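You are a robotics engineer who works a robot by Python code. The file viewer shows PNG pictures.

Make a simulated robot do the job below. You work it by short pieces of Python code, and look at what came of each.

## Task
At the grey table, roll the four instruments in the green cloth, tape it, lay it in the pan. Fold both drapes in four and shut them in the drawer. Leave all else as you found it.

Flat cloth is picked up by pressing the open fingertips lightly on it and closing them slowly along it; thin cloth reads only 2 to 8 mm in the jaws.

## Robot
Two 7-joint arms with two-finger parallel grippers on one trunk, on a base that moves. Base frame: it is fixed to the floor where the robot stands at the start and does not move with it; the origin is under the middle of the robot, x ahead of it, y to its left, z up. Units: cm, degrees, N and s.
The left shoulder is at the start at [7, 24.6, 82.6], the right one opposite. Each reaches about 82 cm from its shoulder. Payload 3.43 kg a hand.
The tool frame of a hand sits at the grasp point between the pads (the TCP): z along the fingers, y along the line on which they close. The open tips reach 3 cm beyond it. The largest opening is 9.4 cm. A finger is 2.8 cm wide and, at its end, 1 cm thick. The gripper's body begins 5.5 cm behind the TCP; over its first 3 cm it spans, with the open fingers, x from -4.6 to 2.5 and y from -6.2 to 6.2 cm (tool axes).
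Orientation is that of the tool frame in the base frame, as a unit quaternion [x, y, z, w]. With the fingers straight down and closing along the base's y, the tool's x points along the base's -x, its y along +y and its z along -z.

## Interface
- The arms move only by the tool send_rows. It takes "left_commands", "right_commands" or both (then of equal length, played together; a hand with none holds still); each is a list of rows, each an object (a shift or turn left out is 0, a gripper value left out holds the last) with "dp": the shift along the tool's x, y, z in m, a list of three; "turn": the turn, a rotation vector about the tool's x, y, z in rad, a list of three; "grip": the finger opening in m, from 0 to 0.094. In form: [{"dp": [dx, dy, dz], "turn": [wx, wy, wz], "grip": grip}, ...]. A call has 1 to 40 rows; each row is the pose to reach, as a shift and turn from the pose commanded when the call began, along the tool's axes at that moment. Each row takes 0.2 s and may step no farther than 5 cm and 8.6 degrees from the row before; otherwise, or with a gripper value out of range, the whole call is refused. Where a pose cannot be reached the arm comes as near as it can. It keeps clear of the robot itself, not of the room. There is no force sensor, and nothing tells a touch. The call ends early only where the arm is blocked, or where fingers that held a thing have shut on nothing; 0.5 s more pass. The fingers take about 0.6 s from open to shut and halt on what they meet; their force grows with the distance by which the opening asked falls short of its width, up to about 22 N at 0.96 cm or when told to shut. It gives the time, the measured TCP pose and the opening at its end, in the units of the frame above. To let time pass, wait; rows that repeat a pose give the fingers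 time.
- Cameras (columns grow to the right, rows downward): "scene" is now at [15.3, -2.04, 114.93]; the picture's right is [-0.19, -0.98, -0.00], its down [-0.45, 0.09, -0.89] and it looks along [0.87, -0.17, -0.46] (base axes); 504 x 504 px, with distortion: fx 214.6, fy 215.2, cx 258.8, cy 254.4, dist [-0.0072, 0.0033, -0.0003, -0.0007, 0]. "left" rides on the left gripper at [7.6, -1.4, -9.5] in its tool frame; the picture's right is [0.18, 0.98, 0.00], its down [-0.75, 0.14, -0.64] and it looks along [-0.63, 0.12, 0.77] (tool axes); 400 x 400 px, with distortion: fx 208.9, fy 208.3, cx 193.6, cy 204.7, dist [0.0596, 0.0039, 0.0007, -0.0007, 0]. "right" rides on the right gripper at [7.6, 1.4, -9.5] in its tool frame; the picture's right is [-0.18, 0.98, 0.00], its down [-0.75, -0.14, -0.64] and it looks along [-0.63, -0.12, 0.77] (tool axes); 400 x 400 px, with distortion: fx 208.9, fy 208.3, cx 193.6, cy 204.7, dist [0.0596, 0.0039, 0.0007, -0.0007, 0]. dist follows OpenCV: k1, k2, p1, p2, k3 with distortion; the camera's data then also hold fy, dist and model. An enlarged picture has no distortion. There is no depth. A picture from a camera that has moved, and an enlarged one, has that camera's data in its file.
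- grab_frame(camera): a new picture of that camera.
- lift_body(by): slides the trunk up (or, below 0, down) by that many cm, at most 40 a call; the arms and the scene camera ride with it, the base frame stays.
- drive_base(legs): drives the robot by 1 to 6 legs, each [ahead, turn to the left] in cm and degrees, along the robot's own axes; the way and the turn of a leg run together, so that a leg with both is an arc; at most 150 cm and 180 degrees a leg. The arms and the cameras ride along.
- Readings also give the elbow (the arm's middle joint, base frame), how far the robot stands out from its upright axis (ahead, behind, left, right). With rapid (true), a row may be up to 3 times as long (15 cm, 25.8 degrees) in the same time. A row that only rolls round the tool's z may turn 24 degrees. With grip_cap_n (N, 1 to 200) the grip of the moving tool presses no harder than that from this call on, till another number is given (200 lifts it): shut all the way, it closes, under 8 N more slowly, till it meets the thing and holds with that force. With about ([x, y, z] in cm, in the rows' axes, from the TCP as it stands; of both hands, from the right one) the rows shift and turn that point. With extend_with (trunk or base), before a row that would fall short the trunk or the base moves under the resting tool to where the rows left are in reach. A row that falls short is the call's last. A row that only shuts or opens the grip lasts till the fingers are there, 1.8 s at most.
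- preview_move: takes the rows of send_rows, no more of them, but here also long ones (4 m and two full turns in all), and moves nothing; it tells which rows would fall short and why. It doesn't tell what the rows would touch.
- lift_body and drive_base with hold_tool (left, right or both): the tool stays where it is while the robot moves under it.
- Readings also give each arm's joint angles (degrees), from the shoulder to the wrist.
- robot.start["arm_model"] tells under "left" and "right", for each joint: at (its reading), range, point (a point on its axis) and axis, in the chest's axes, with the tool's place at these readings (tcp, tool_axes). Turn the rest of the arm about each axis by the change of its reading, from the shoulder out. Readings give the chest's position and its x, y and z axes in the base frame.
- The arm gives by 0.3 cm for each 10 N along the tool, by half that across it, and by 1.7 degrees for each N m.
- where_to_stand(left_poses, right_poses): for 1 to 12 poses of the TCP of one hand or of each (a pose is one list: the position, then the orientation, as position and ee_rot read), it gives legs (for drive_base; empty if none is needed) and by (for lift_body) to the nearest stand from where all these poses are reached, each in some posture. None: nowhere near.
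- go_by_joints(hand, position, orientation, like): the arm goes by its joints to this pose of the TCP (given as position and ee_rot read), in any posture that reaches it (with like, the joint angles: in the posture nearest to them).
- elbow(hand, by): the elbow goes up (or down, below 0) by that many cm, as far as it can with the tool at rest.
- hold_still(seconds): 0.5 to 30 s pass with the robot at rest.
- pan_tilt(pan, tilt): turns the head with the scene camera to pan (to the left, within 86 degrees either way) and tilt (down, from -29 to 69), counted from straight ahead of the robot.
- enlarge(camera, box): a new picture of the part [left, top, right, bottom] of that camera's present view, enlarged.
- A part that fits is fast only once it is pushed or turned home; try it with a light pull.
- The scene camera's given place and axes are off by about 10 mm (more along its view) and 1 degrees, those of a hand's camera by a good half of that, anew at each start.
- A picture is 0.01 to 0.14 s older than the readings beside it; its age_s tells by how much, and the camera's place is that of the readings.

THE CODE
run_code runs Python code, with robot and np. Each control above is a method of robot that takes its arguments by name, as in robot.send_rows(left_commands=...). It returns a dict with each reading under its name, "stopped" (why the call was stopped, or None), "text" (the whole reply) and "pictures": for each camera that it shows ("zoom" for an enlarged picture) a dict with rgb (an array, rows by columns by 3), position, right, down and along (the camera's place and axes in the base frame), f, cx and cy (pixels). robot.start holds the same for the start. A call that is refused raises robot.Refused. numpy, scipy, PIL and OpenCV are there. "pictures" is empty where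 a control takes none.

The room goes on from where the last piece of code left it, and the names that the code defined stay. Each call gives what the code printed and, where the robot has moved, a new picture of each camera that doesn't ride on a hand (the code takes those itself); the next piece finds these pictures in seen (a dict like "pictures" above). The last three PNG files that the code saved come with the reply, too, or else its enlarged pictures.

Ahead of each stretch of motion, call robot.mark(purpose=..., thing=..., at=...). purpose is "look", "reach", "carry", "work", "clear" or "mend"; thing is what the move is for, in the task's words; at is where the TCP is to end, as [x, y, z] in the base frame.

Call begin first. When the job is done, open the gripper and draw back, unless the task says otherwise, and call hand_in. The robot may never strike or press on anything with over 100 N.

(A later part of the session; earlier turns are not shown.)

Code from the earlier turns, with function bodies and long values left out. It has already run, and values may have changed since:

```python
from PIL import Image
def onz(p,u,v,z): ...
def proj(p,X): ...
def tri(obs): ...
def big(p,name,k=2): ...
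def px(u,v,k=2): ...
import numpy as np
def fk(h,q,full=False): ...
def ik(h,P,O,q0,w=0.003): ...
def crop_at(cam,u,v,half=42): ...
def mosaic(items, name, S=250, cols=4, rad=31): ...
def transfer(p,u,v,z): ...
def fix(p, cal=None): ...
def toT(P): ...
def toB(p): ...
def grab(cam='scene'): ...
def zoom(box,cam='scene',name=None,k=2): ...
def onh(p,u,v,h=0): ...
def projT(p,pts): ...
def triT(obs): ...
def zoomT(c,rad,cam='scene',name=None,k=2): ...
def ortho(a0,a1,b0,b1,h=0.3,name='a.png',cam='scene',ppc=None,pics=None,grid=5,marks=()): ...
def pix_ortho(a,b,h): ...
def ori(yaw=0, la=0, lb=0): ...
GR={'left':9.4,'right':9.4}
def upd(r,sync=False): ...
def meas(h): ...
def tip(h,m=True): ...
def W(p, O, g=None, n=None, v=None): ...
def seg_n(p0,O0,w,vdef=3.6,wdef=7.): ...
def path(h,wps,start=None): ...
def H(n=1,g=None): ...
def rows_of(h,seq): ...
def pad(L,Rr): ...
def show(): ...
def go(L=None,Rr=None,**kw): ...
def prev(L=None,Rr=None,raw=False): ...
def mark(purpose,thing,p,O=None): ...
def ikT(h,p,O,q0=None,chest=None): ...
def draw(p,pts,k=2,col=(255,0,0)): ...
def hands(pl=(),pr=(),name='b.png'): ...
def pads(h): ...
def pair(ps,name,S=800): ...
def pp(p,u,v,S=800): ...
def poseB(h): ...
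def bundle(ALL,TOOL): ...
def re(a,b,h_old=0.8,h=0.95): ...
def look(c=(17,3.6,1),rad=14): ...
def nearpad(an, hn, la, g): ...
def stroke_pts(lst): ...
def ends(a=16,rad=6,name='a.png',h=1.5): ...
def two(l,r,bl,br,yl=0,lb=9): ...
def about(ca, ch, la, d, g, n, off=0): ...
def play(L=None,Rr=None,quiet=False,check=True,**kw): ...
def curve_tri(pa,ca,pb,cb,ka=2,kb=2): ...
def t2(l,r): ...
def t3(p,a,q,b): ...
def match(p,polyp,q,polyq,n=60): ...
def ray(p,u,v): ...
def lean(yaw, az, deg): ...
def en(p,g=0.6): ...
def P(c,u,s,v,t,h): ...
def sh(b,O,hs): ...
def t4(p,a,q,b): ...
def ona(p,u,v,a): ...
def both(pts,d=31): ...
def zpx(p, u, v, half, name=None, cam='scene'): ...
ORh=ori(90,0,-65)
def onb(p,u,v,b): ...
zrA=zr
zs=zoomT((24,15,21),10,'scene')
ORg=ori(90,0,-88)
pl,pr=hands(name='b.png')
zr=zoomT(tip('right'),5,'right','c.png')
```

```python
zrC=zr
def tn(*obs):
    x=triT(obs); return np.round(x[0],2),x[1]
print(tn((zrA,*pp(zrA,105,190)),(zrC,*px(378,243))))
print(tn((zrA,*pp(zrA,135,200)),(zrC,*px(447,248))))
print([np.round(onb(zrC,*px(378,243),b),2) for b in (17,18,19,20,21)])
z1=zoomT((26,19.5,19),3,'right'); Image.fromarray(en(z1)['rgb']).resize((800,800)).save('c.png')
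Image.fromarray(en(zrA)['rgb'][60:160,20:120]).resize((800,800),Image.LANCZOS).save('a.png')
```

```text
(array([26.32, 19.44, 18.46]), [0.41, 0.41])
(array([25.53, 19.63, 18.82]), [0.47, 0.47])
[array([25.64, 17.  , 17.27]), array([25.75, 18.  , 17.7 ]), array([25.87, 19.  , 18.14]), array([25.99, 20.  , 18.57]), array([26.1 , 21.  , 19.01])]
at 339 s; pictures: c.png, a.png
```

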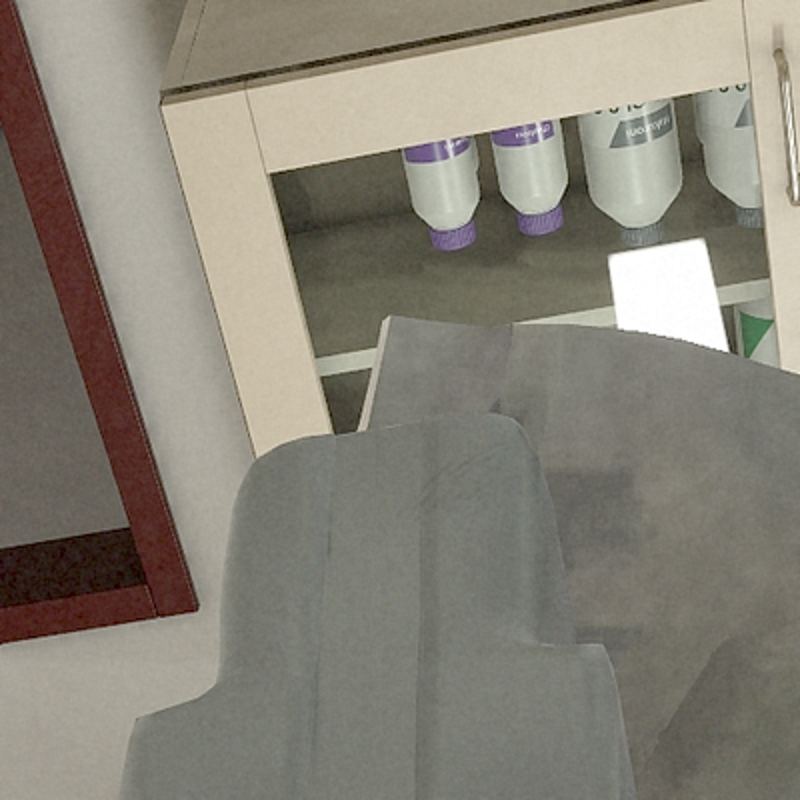

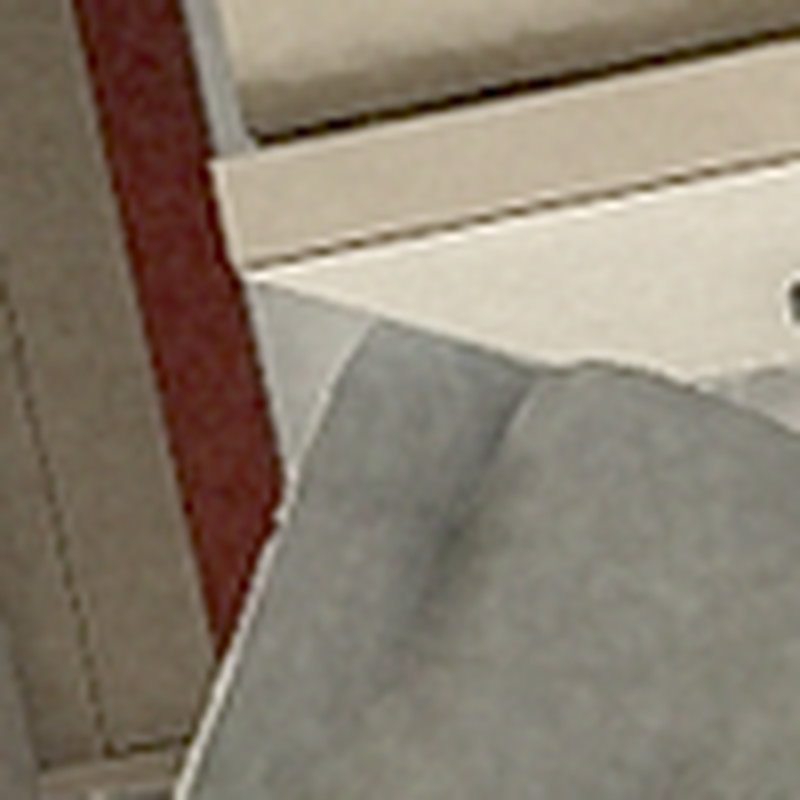

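```python
print(tn((zrA,67.0,99.5),(z1,*px(388,317))))
print(tn((zrA,20+555/8-.5,60+370/8-.5),(z1,*px(512,325))))
print(tn((zrA,20+590/8-.5,60+360/8-.5),(z1,*px(600,328))))
```

```text
(array([26.12, 20.5 , 18.82]), [0.08, 0.08])
(array([25.14, 21.15, 19.34]), [0.0, 0.0])
(array([24.6 , 20.62, 19.32]), [0.17, 0.17])
at 339 s; pictures: none, as the robot has not moved
```

```python
GR['right']=0
mark('mend','white drape (corner)',(26.8,6,19.6),ORg)
go([H(3),W((17,16,44),ori(-255,0),n=8)],[W((26.8,6,19.6),ORg,g=3.5,n=5),H(6)])
robot.hold_still(seconds=0.5)
zr=zoomT((26.4,12,20),5,'right'); zs=zoomT((25,12,21),7,'scene'); pair([zs,en(zr)],'c.png')
z=zoomT((17,14,28),20,'scene','z.png')
```

```text
L tip [17.04 15.98 43.98] err [ 0.04 -0.02 -0.02] rot 0.2 grip 0.37 q [129.1, 13.7, 90.1, 62.1, 6.2, -153.4, -145.9] el [-6. 35. 51.]
R tip [26.79  5.99 19.65] err [-0.01 -0.01  0.05] rot 0.2 grip 3.5 q [65.1, 55.3, 102.6, 96.0, 1.8, -45.3, -86.1] el [  4. -40.  25.]
t 341.8 chest [-29.25   1.27  32.38]
at 343 s; pictures: scene, c.png, z.png
```

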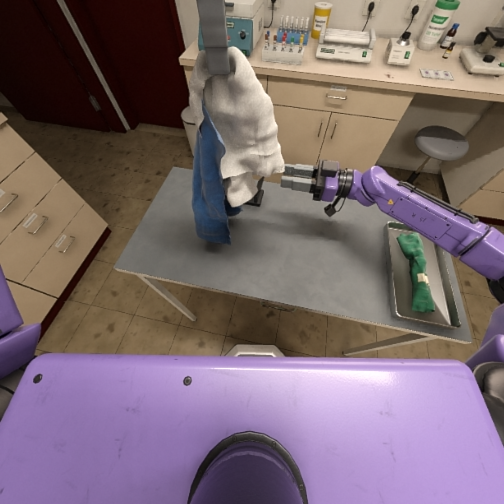

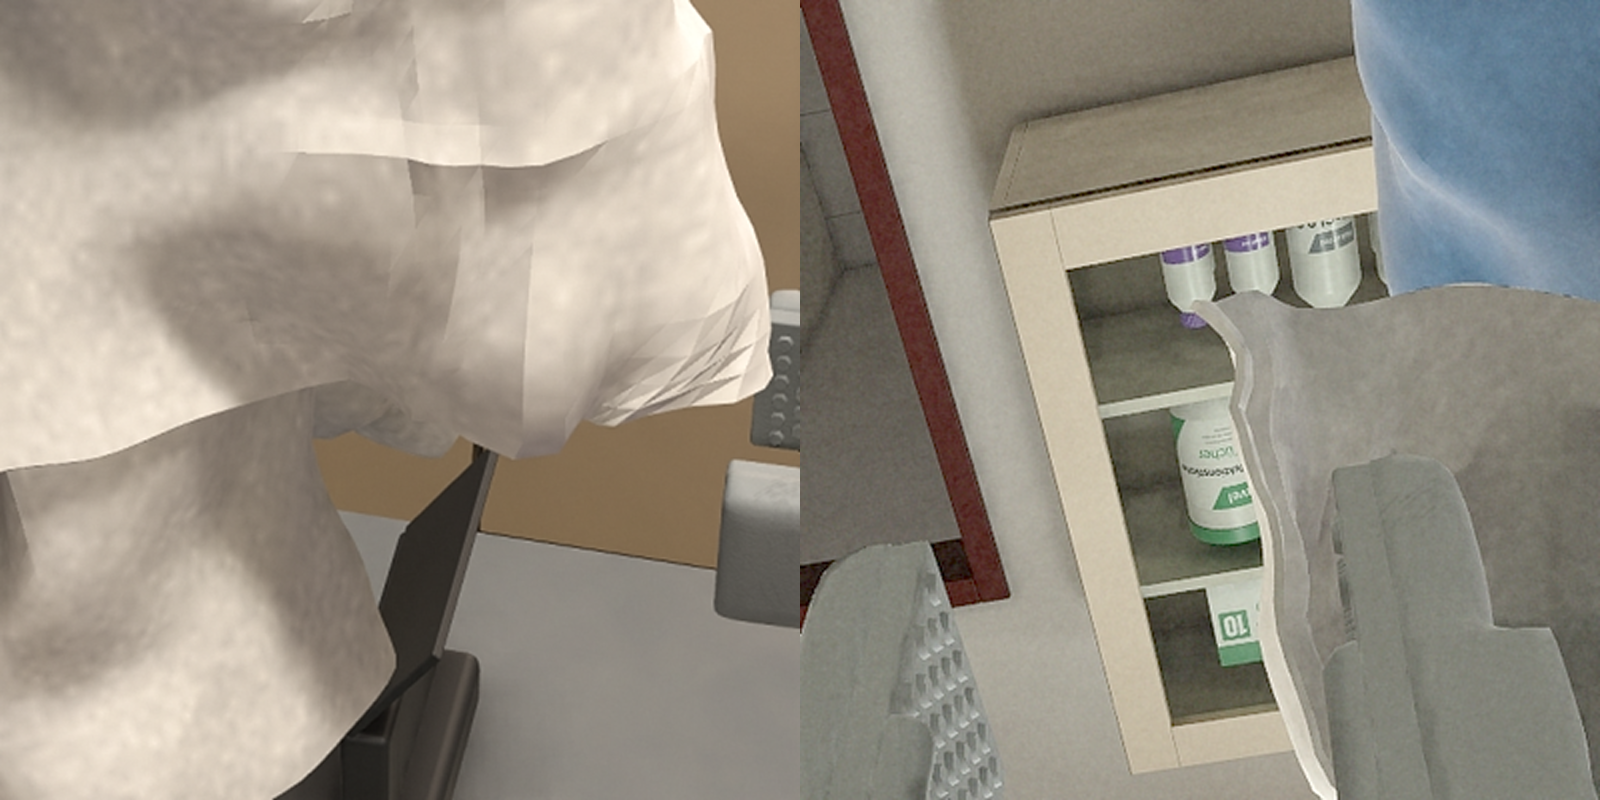

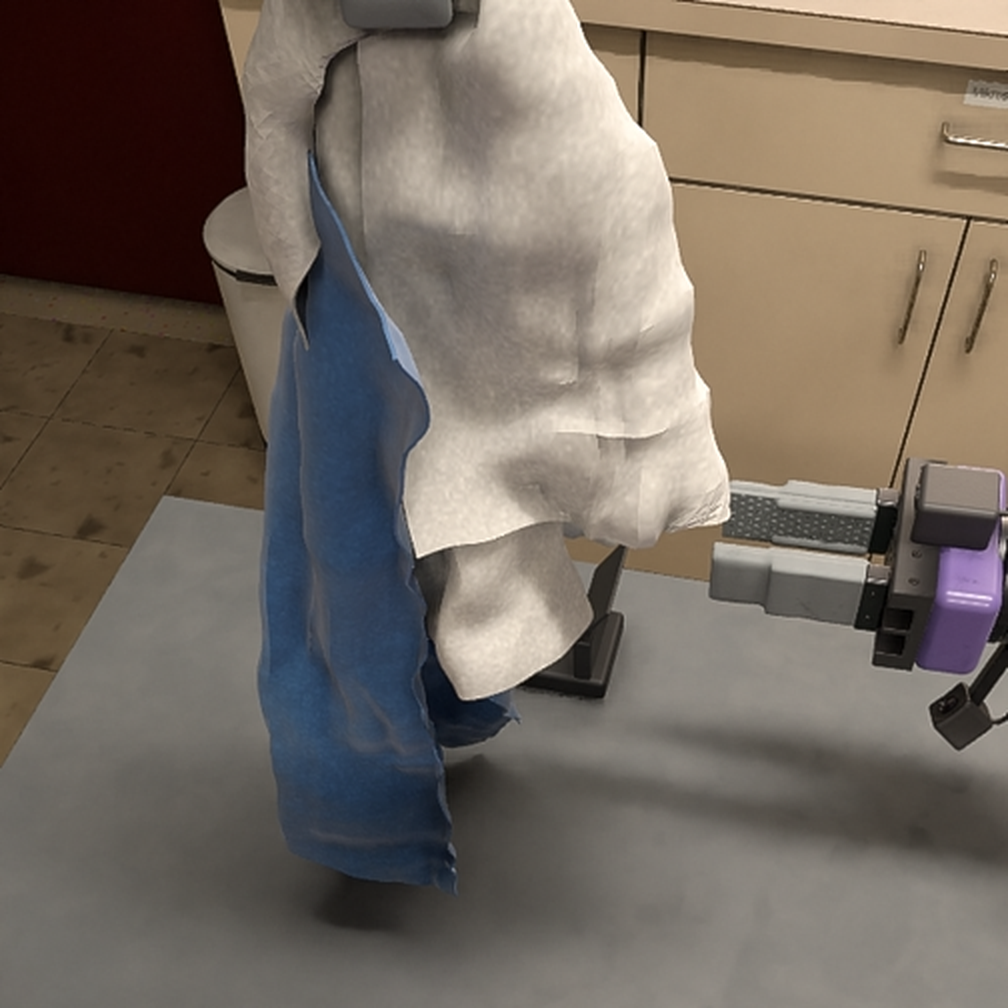

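```python
print([np.round(onb(zr,*pp(zr,397,300),b),2) for b in (10,11,12,13,14)])
print(t4(zs,(447,457),zr,(397,300)),t4(zs,(460,437),zr,(397,300)))
print(projT(zs,[(26.4,12,18.85),(25.5,12,18.85)])*800/504)
for uv in [(432,350),(440,410),(470,600),(530,790)]: print(uv,[np.round(onb(zr,*pp(zr,*uv),b),1) for b in (10,12)])
```

```text
[array([26.13, 10.  , 18.08]), array([26.2 , 11.  , 18.44]), array([26.26, 12.  , 18.81]), array([26.33, 13.  , 19.17]), array([26.39, 14.  , 19.53])]
(array([26.31, 11.35, 18.68]), [0.13, 0.13]) (array([26.44, 11.23, 18.8 ]), [0.34, 0.34])
[[410.39 447.17]
 [400.25 480.54]]
(432, 350) [array([25.9, 10. , 18.7]), array([26. , 12. , 19.5])]
(440, 410) [array([25.9, 10. , 19.4]), array([26. , 12. , 20.3])]
(470, 600) [array([25.9, 10. , 21.9]), array([26., 12., 23.])]
(530, 790) [array([25.6, 10. , 24.9]), array([25.7, 12. , 26.4])]
at 343 s; pictures: none, as the robot has not moved
```

```python
mark('reach','white drape (corner)',(26.1,13.2,19.6),ORg)
go(None,[W((26.1,9,19.6),ORg,n=3),W((26.0,13.2,19.6),ORg,n=4),W((26.0,13.2,19.6),ORg,g=0,n=5),H(2)],grip_cap_n=200)
zr=zoomT(tip('right'),5,'right'); zs=zoomT((25,12,21),7,'scene'); pair([zs,en(zr)],'c.png')
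```

```text
L tip [17.03 16.   43.99] err [ 0.03  0.   -0.01] rot 0.2 grip 0.37 q [129.1, 13.7, 90.0, 62.1, 6.2, -153.4, -145.9] el [-6. 35. 51.]
R tip [26.03 13.19 19.61] err [ 0.03 -0.01  0.01] rot 0.2 grip 0.55 q [67.6, 45.5, 99.8, 94.0, -2.2, -36.0, -87.4] el [  6. -36.  24.]
t 346.7 chest [-29.25   1.28  32.38]
at 347 s; pictures: scene, c.png
```

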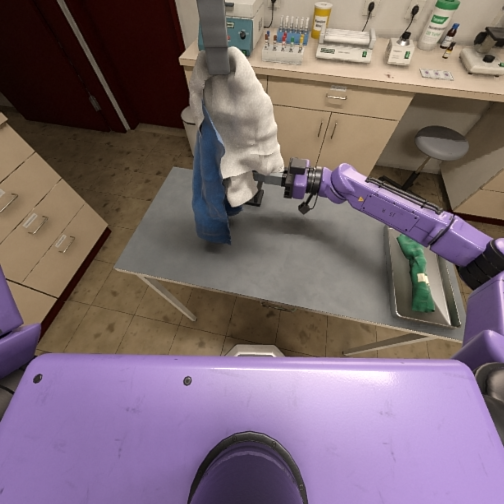

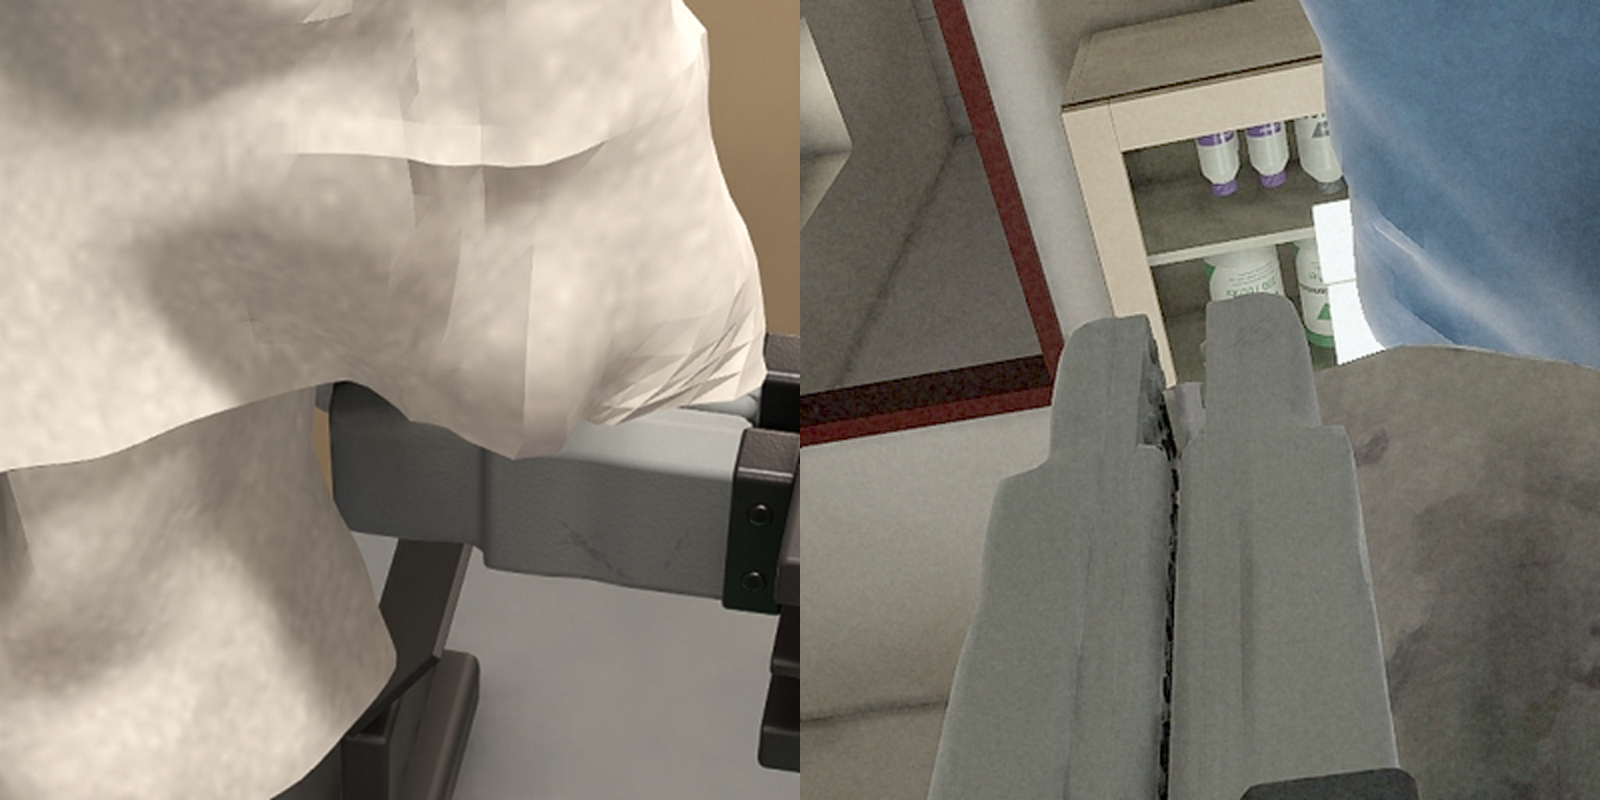

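```python
mark('carry','white drape',(19,-6,24),ori(90,0,-50))
l=[W((17,29,42),ori(-250,0),n=5),W((17,22,22),ori(-235,0),n=7),W((17,16,10),ori(-225,0),n=5)]
r=[W((22,12,26),ori(90,0,-75),n=5),W((20,0,24),ori(90,0,-60),n=7),W((19,-5,20),ori(90,0,-50),n=5)]
go(l,r)
z=zoomT((17,10,10),26,'scene','z.png')
pl,pr=hands(name='b.png')
```

```text
L tip [16.95 16.01 10.03] err [-0.05  0.01  0.03] rot 0.3 grip 0.37 q [88.1, 28.4, 91.4, 98.1, -55.5, -110.8, -130.6] el [-3. 43. 32.]
R tip [19.02 -4.98 20.02] err [0.02 0.02 0.02] rot 0.3 grip 0.55 q [115.7, 76.3, 65.1, 119.7, -32.4, -58.6, -35.6] el [ -3. -47.  35.]
t 351.6 chest [-29.27   1.31  32.53]
at 352 s; pictures: scene, z.png, b.png
```

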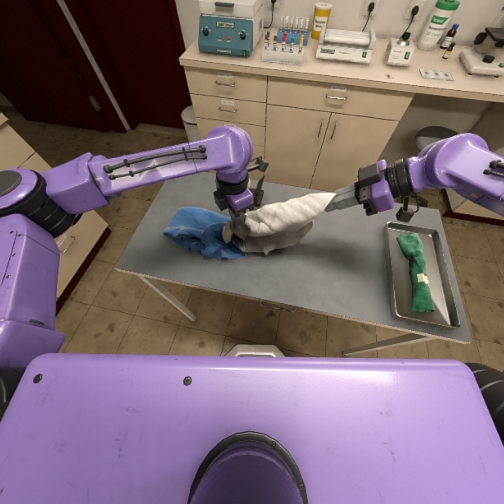

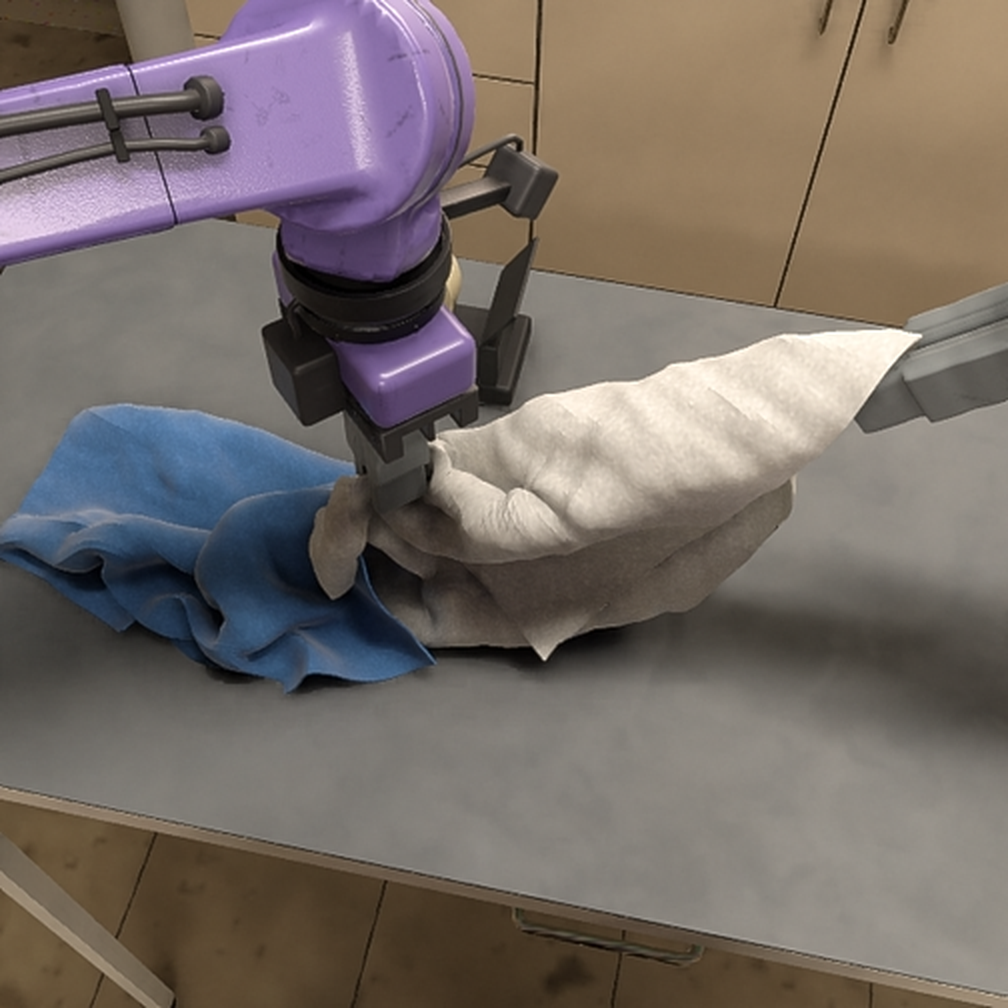

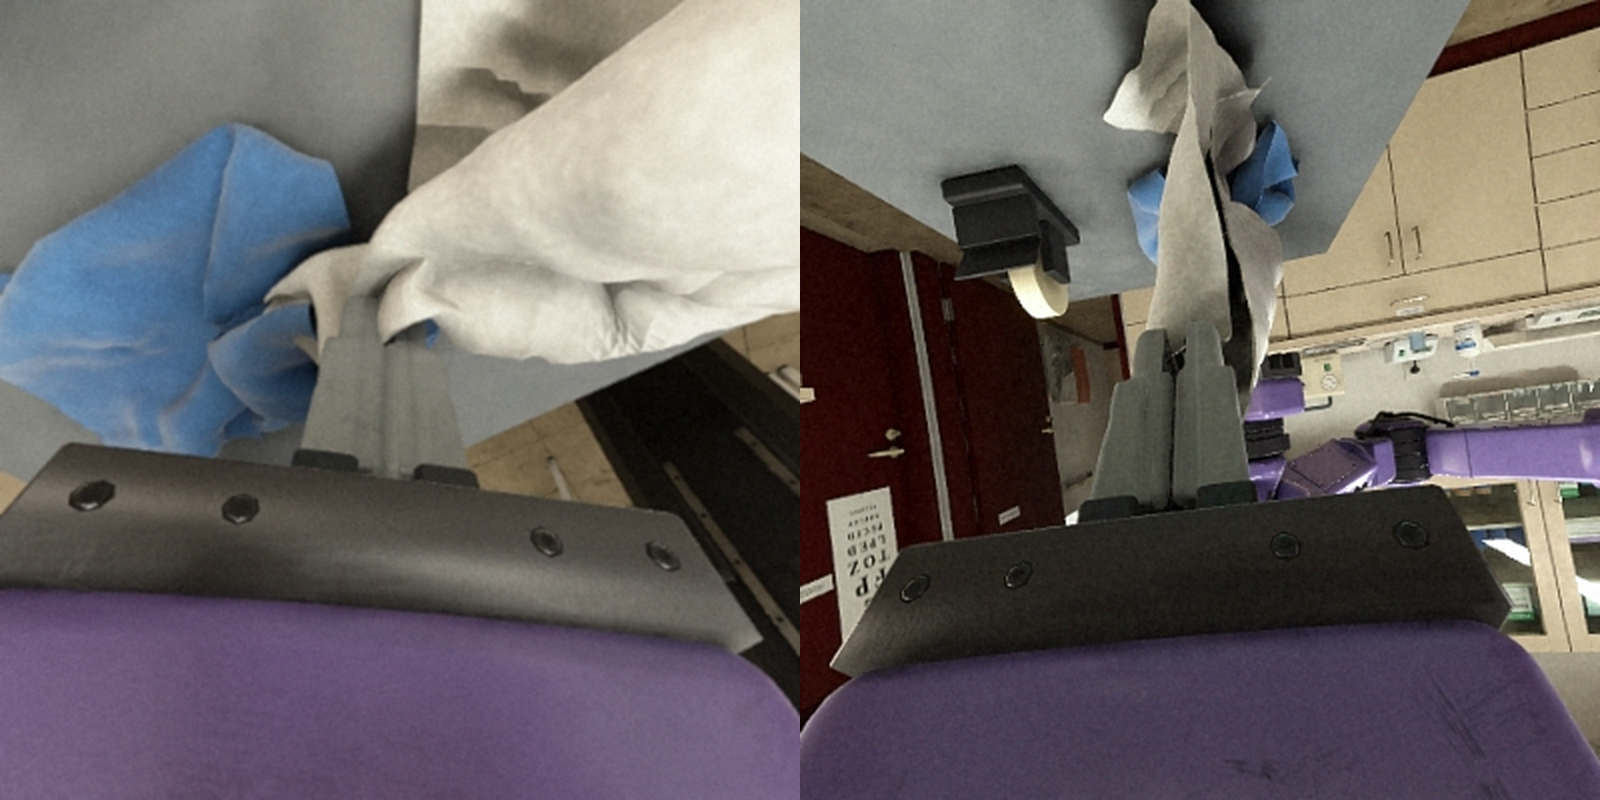

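```python
print(tn((z,*px(545,660)),(pr,*px(470,78))))
mark('clear','white drape',(10,19,13),ori(-120,0))
go([W((17,16,10),ori(-225,0),g=3.5,n=3),W((16.5,17,15),ori(-210,0),n=3),W((10,19,14),ori(-120,0),n=11)],None)
z=zoomT((15,6,8),20,'scene','z.png')
pl,pr=hands(name='b.png')
```

```text
(array([12.61,  6.62,  2.54]), [0.01, 0.01])
L tip [ 9.97 19.02 14.01] err [-0.03  0.02  0.01] rot 0.3 grip 3.48 q [113.5, 39.2, 72.0, 116.7, -46.4, -95.3, -29.2] el [-8. 47. 41.]
R tip [19.01 -5.01 20.05] err [ 0.01 -0.01  0.05] rot 0.1 grip 0.55 q [115.9, 76.3, 65.3, 119.6, -32.2, -58.8, -35.4] el [ -3. -47.  35.]
t 360.7 chest [-29.28   1.28  32.39]
at 361 s; pictures: scene, z.png, b.png
```

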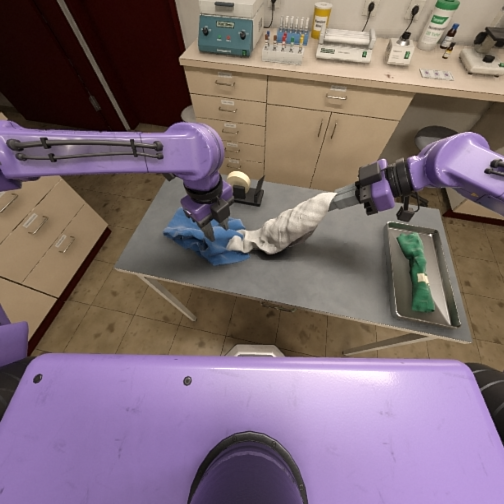

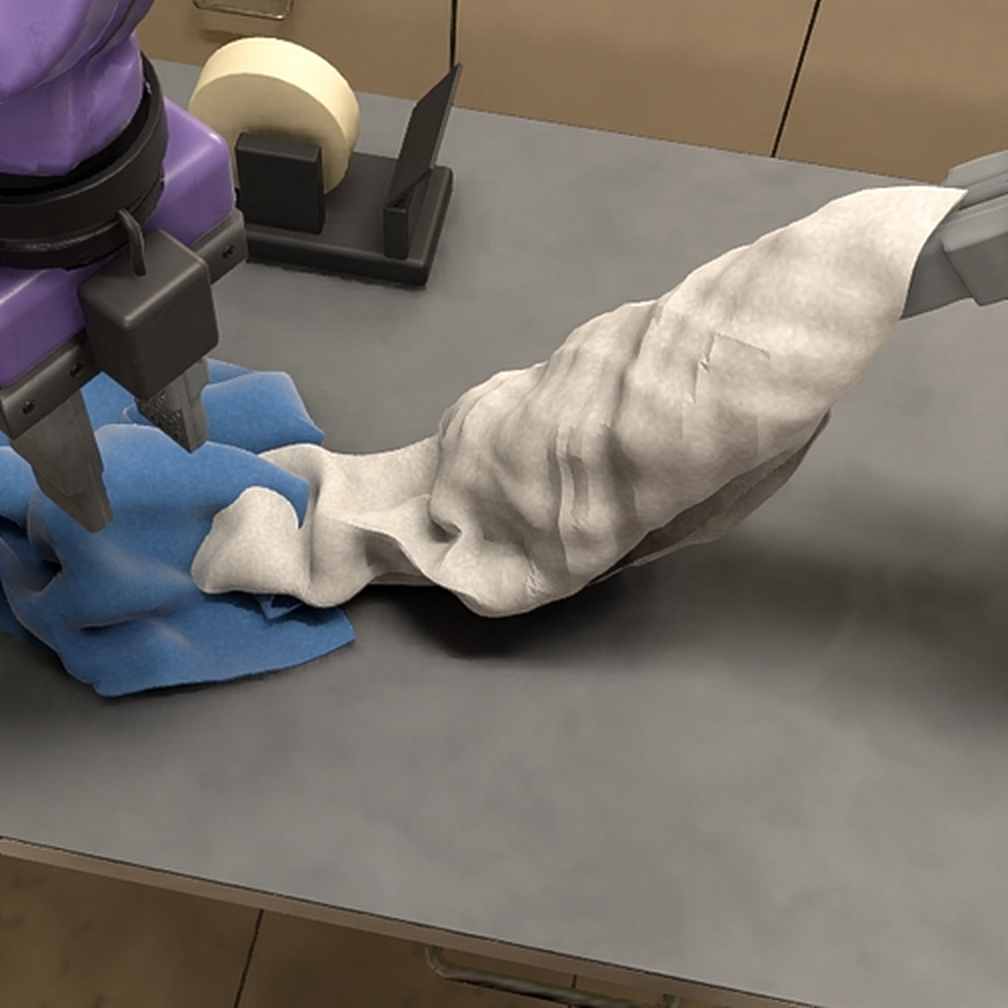

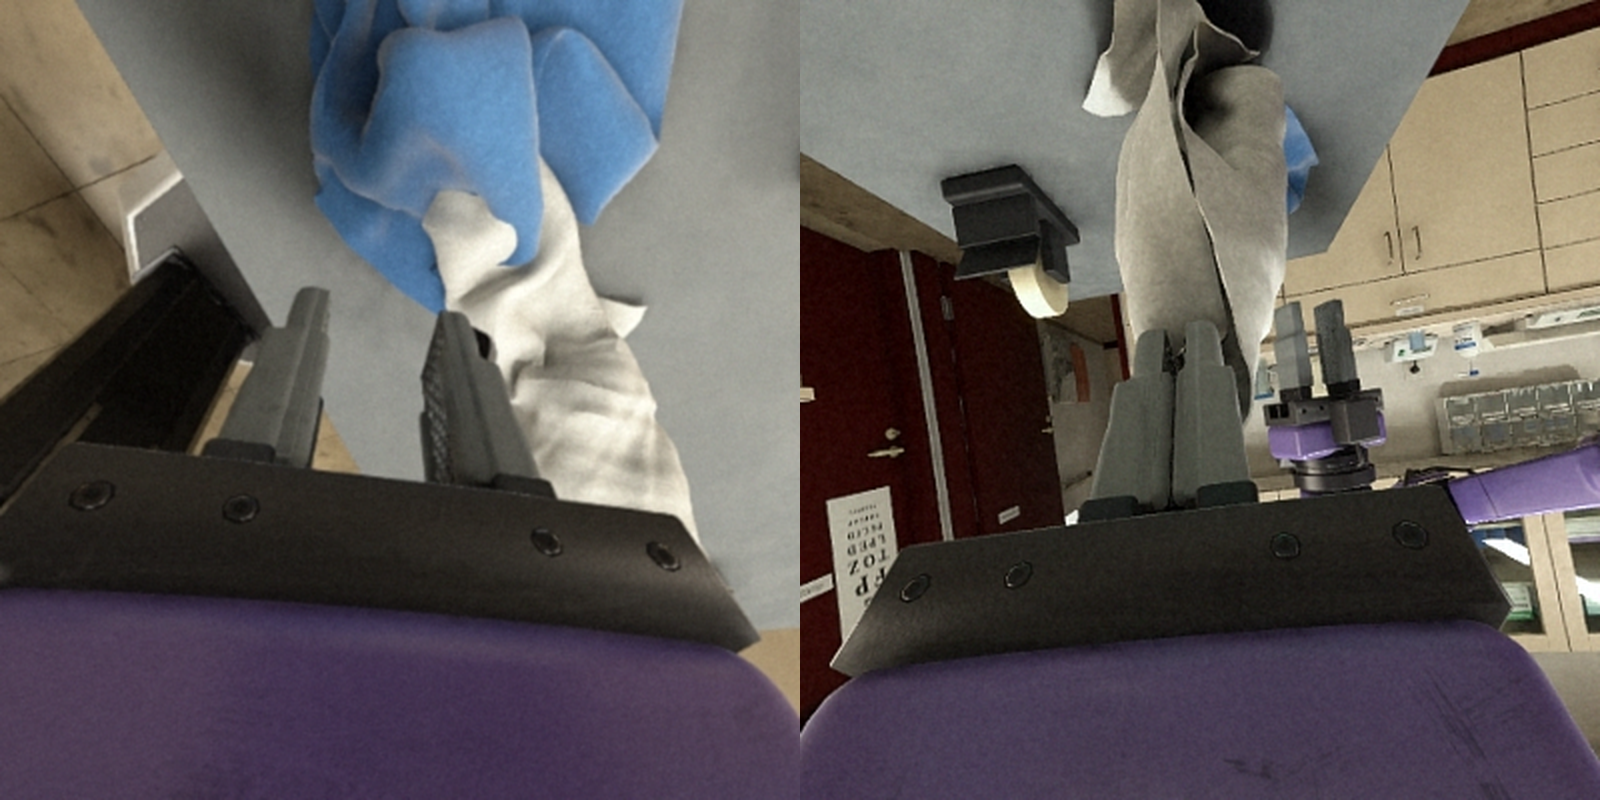

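```python
mark('carry','white drape',(20,-1,32),ori(90,0,-40))
go(None,[W((20,-1,32),ori(90,0,-40),n=6)])
z=zoomT((16,5,14),22,'scene','z.png')
pl,pr=hands(name='b.png')
```

```text
L tip [10.02 18.99 13.99] err [ 0.02 -0.01 -0.01] rot 0.4 grip 3.48 q [112.7, 39.3, 72.8, 116.6, -46.4, -96.1, -28.9] el [-8. 47. 41.]
R tip [19.99 -1.07 32.01] err [-0.01 -0.07  0.01] rot 0.2 grip 0.55 q [129.3, 59.2, 71.5, 108.2, -23.6, -76.5, -12.7] el [  1. -42.  43.]
t 362.6 chest [-29.25   1.24  32.36]
at 364 s; pictures: scene, z.png, b.png
```

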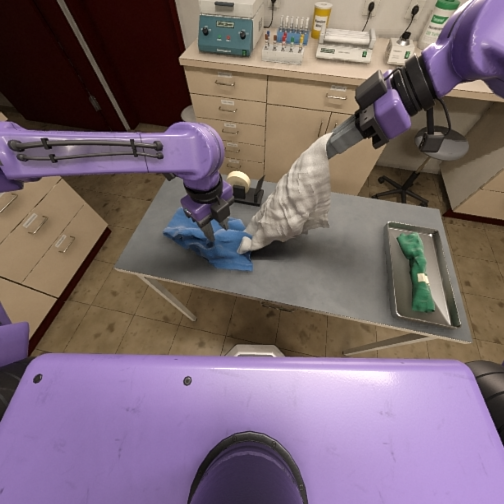

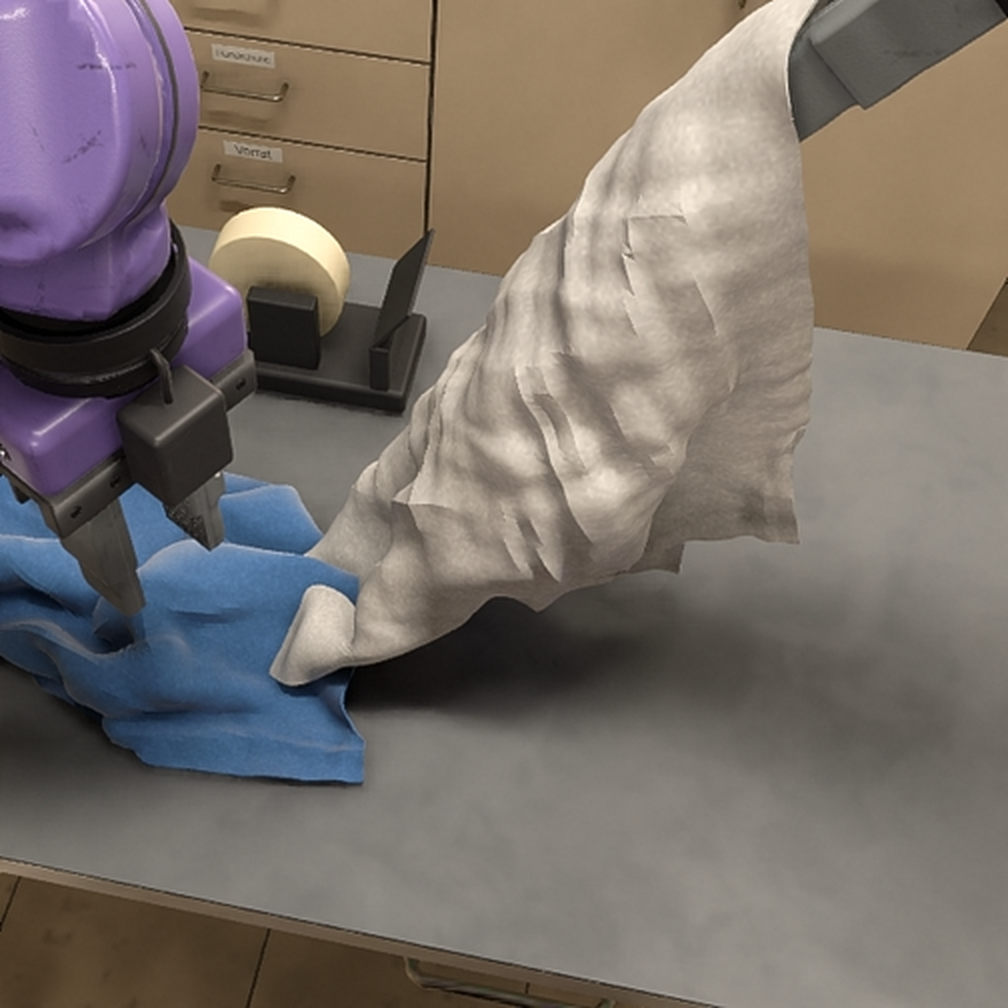

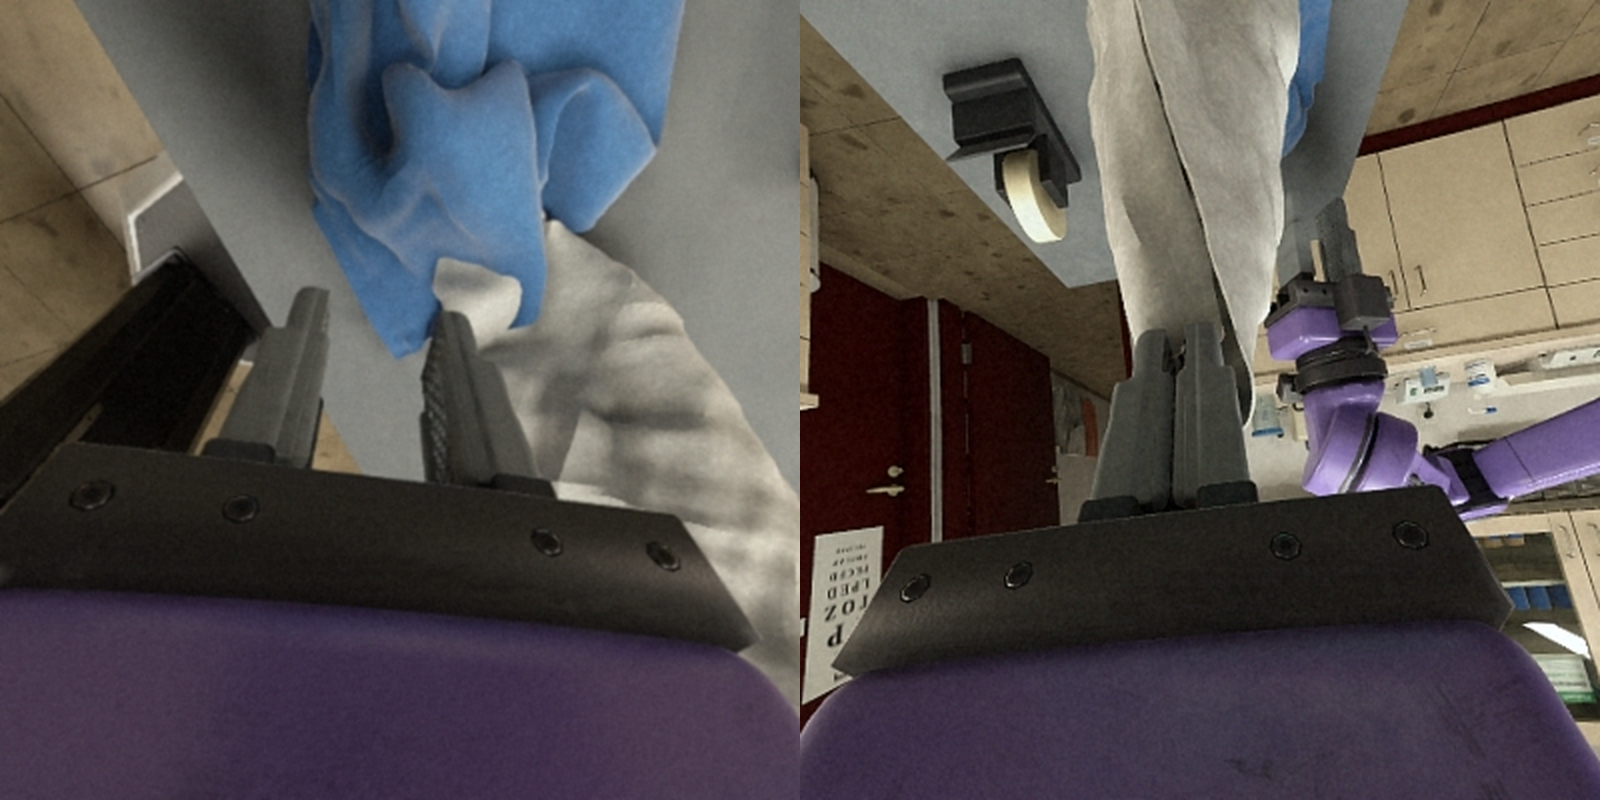

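```python
for a in (17,19,21,23): print(ona(z,*px(798,543),a), ona(z,*px(680,572),a))
mark('carry','white drape',(27,-6,11),ori(90,0,-35))
go(None,[W((10,-2,32),ori(90,0,-40),n=5),W((11,-3,27),ori(90,0,-40),n=3),W((27,-6,11),ori(90,0,-35),n=9)])
z=zoomT((16,4,4),22,'scene','z.png')
pl,pr=hands(name='b.png')
```

```text
[17.   -7.89 13.66] [17.   -3.51 10.01]
[19.   -8.54 11.11] [19.   -3.9   7.25]
[21.   -9.18  8.56] [21.   -4.29  4.49]
[23.   -9.82  6.01] [23.   -4.68  1.73]
L tip [ 9.99 19.01 14.  ] err [-0.01  0.01  0.  ] rot 0.4 grip 3.48 q [112.8, 39.3, 72.9, 116.6, -46.3, -96.1, -28.9] el [-8. 47. 41.]
R tip [26.97 -5.99 10.97] err [-0.03  0.01 -0.03] rot 0.2 grip 0.55 q [109.5, 58.5, 60.4, 99.9, -37.0, -60.5, -38.0] el [  3. -41.  37.]
t 367.7 chest [-29.27   1.27  32.32]
at 368 s; pictures: scene, z.png, b.png
```

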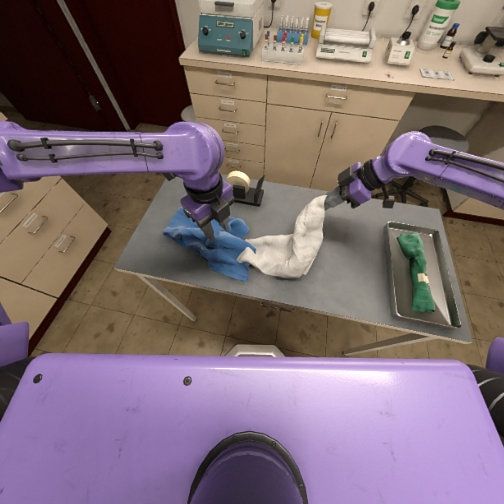

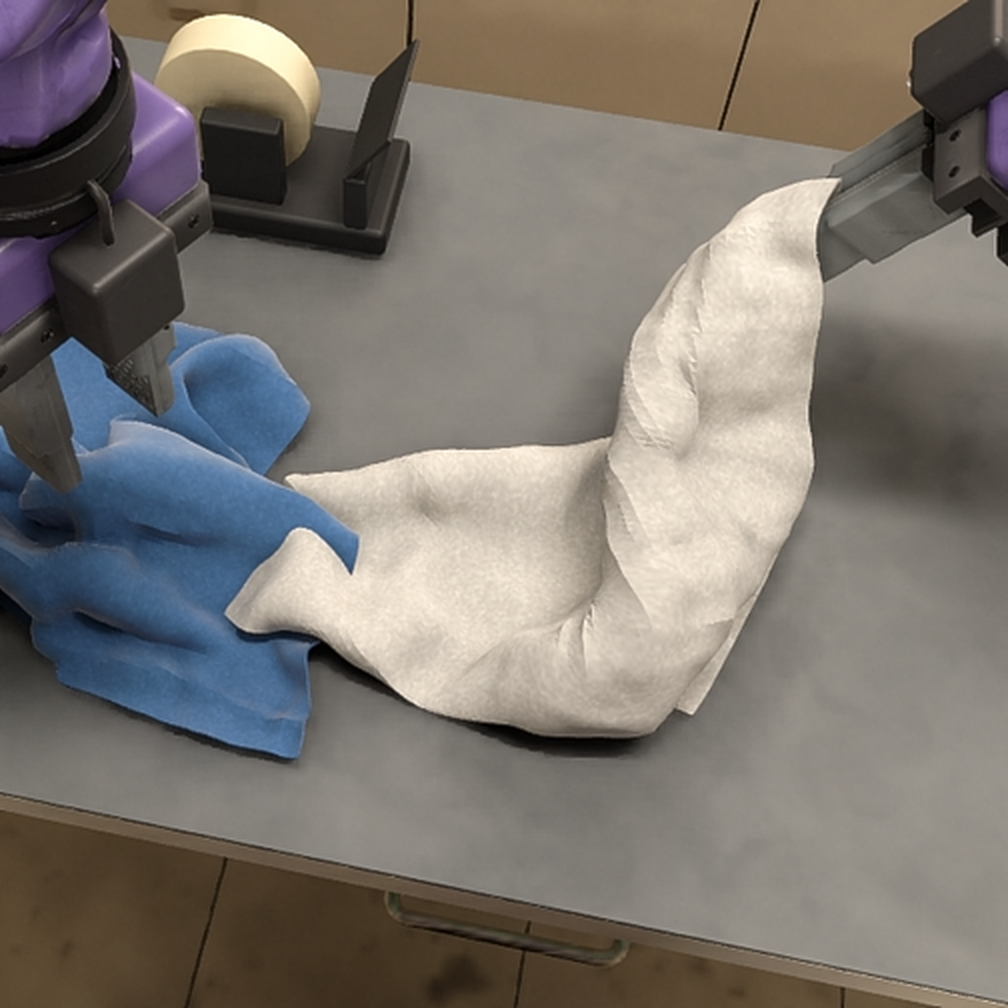

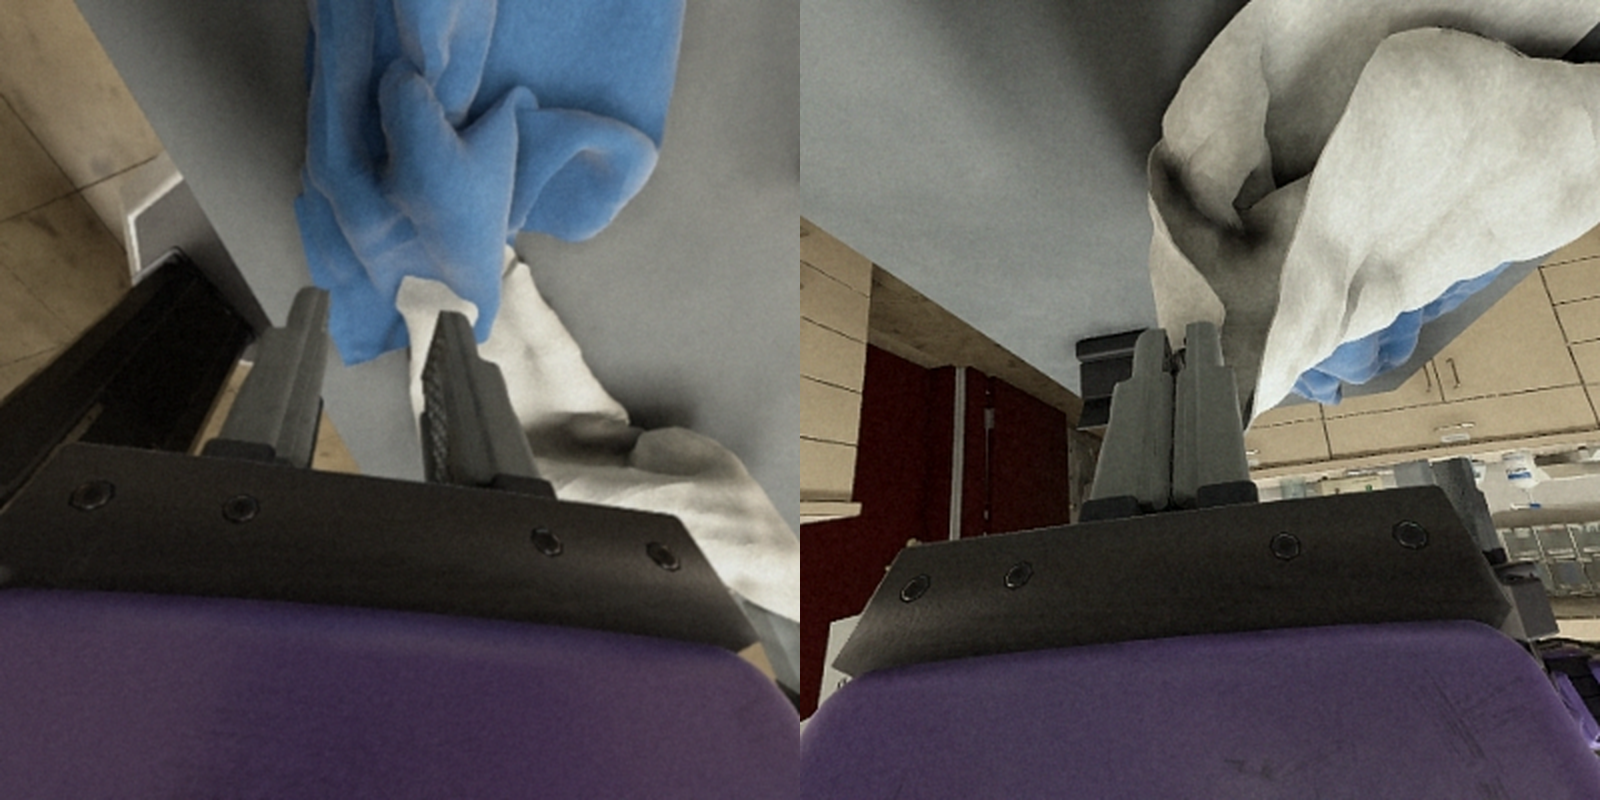

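```python
z1=zpx(z,690,650,26,'c.png')
print(onh(z,*px(692,713),0.2),onh(z,*px(287,480),1),onh(z,*px(352,572),2),onh(z,*px(225,612),2),onh(z,*px(297,757),0.3),onh(z,*px(610,437),0.5),onh(z,*px(650,735),1.5))
zr=zoom([200,0,400,200],'right','a.png')
```

```text
[ 9.78 -5.7   0.2 ] [17.12 14.06  1.  ] [12.46  9.95  2.  ] [ 9.35 14.89  2.  ] [ 4.14 10.5   0.3 ] [23.11 -0.32  0.5 ] [ 7.79 -3.88  1.5 ]
at 368 s; pictures: c.png, a.png
```

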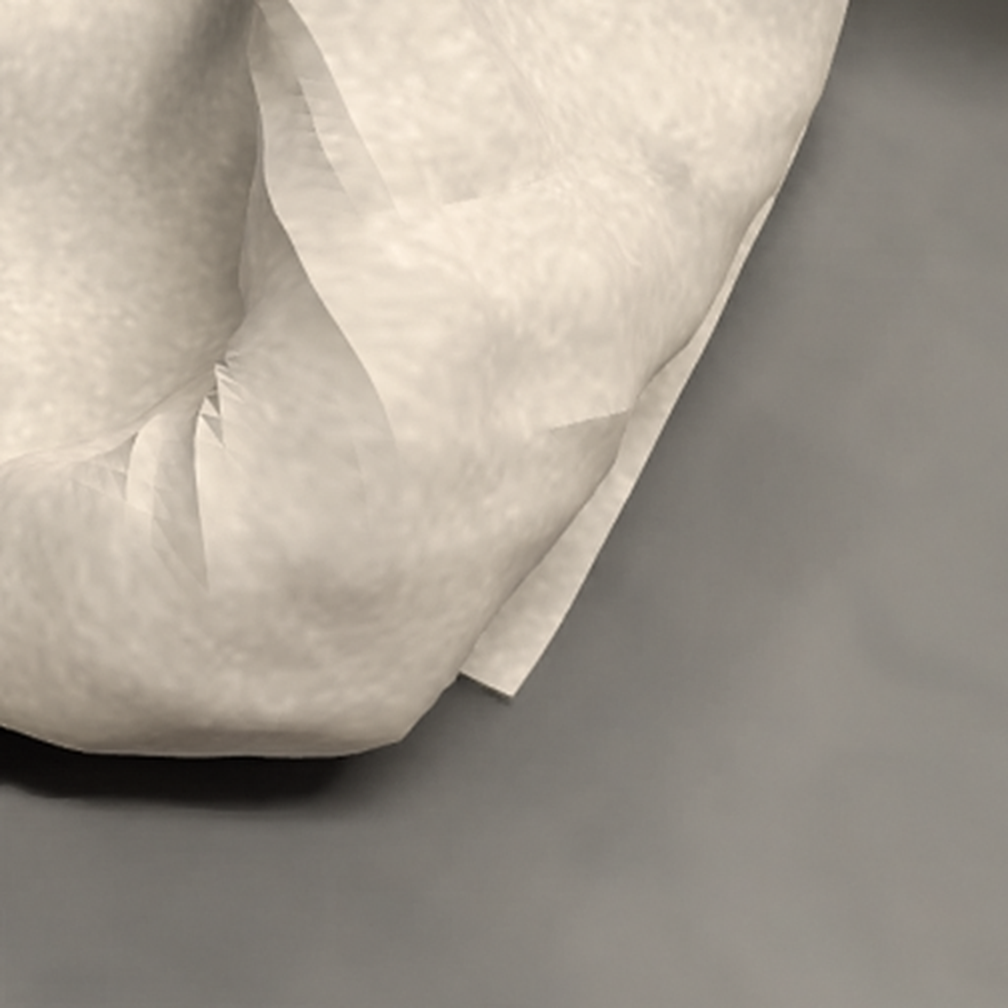

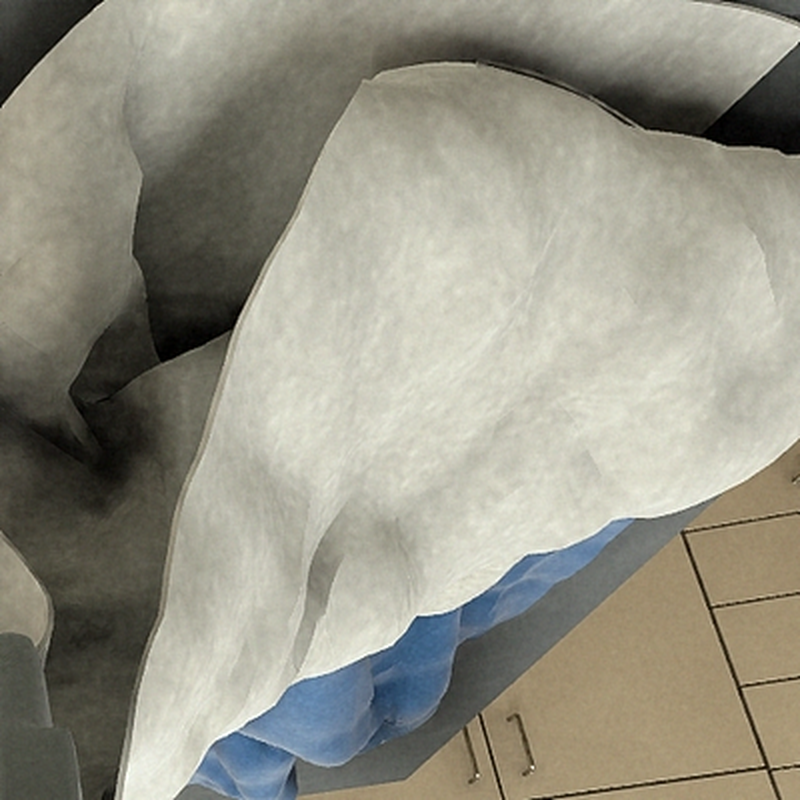

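```python
OL=ori(-15,0)
mark('reach','white drape (second corner)',(9.5,-5.5,7),OL)
r=robot.drive_base(legs=[[0,-14]],hold_tool='right'); upd(r,True); print(r['stopped'])
GR['right']=0
go([W((9.5,-5.8,7.5),OL,g=3.0,n=15)],None)
zl=zoomT((11,-4.5,1),6,'left','c.png')
pl,pr=hands(name='b.png')
```

```text
None
L tip [ 9.51 -5.78  7.48] err [ 0.01  0.02 -0.02] rot 0.2 grip 3.19 q [125.6, -0.1, 54.8, 102.8, -38.3, -63.2, 84.9] el [ 3. 22. 48.]
R tip [27.02 -6.08 11.02] err [0.01 0.01 0.01] rot 0.1 grip 0.55 q [101.6, 33.4, 68.2, 82.5, -29.9, -64.7, -42.6] el [  1. -39.  36.]
t 374.8 chest [-29.27   1.29  32.29]
at 375 s; pictures: scene, c.png, b.png
```

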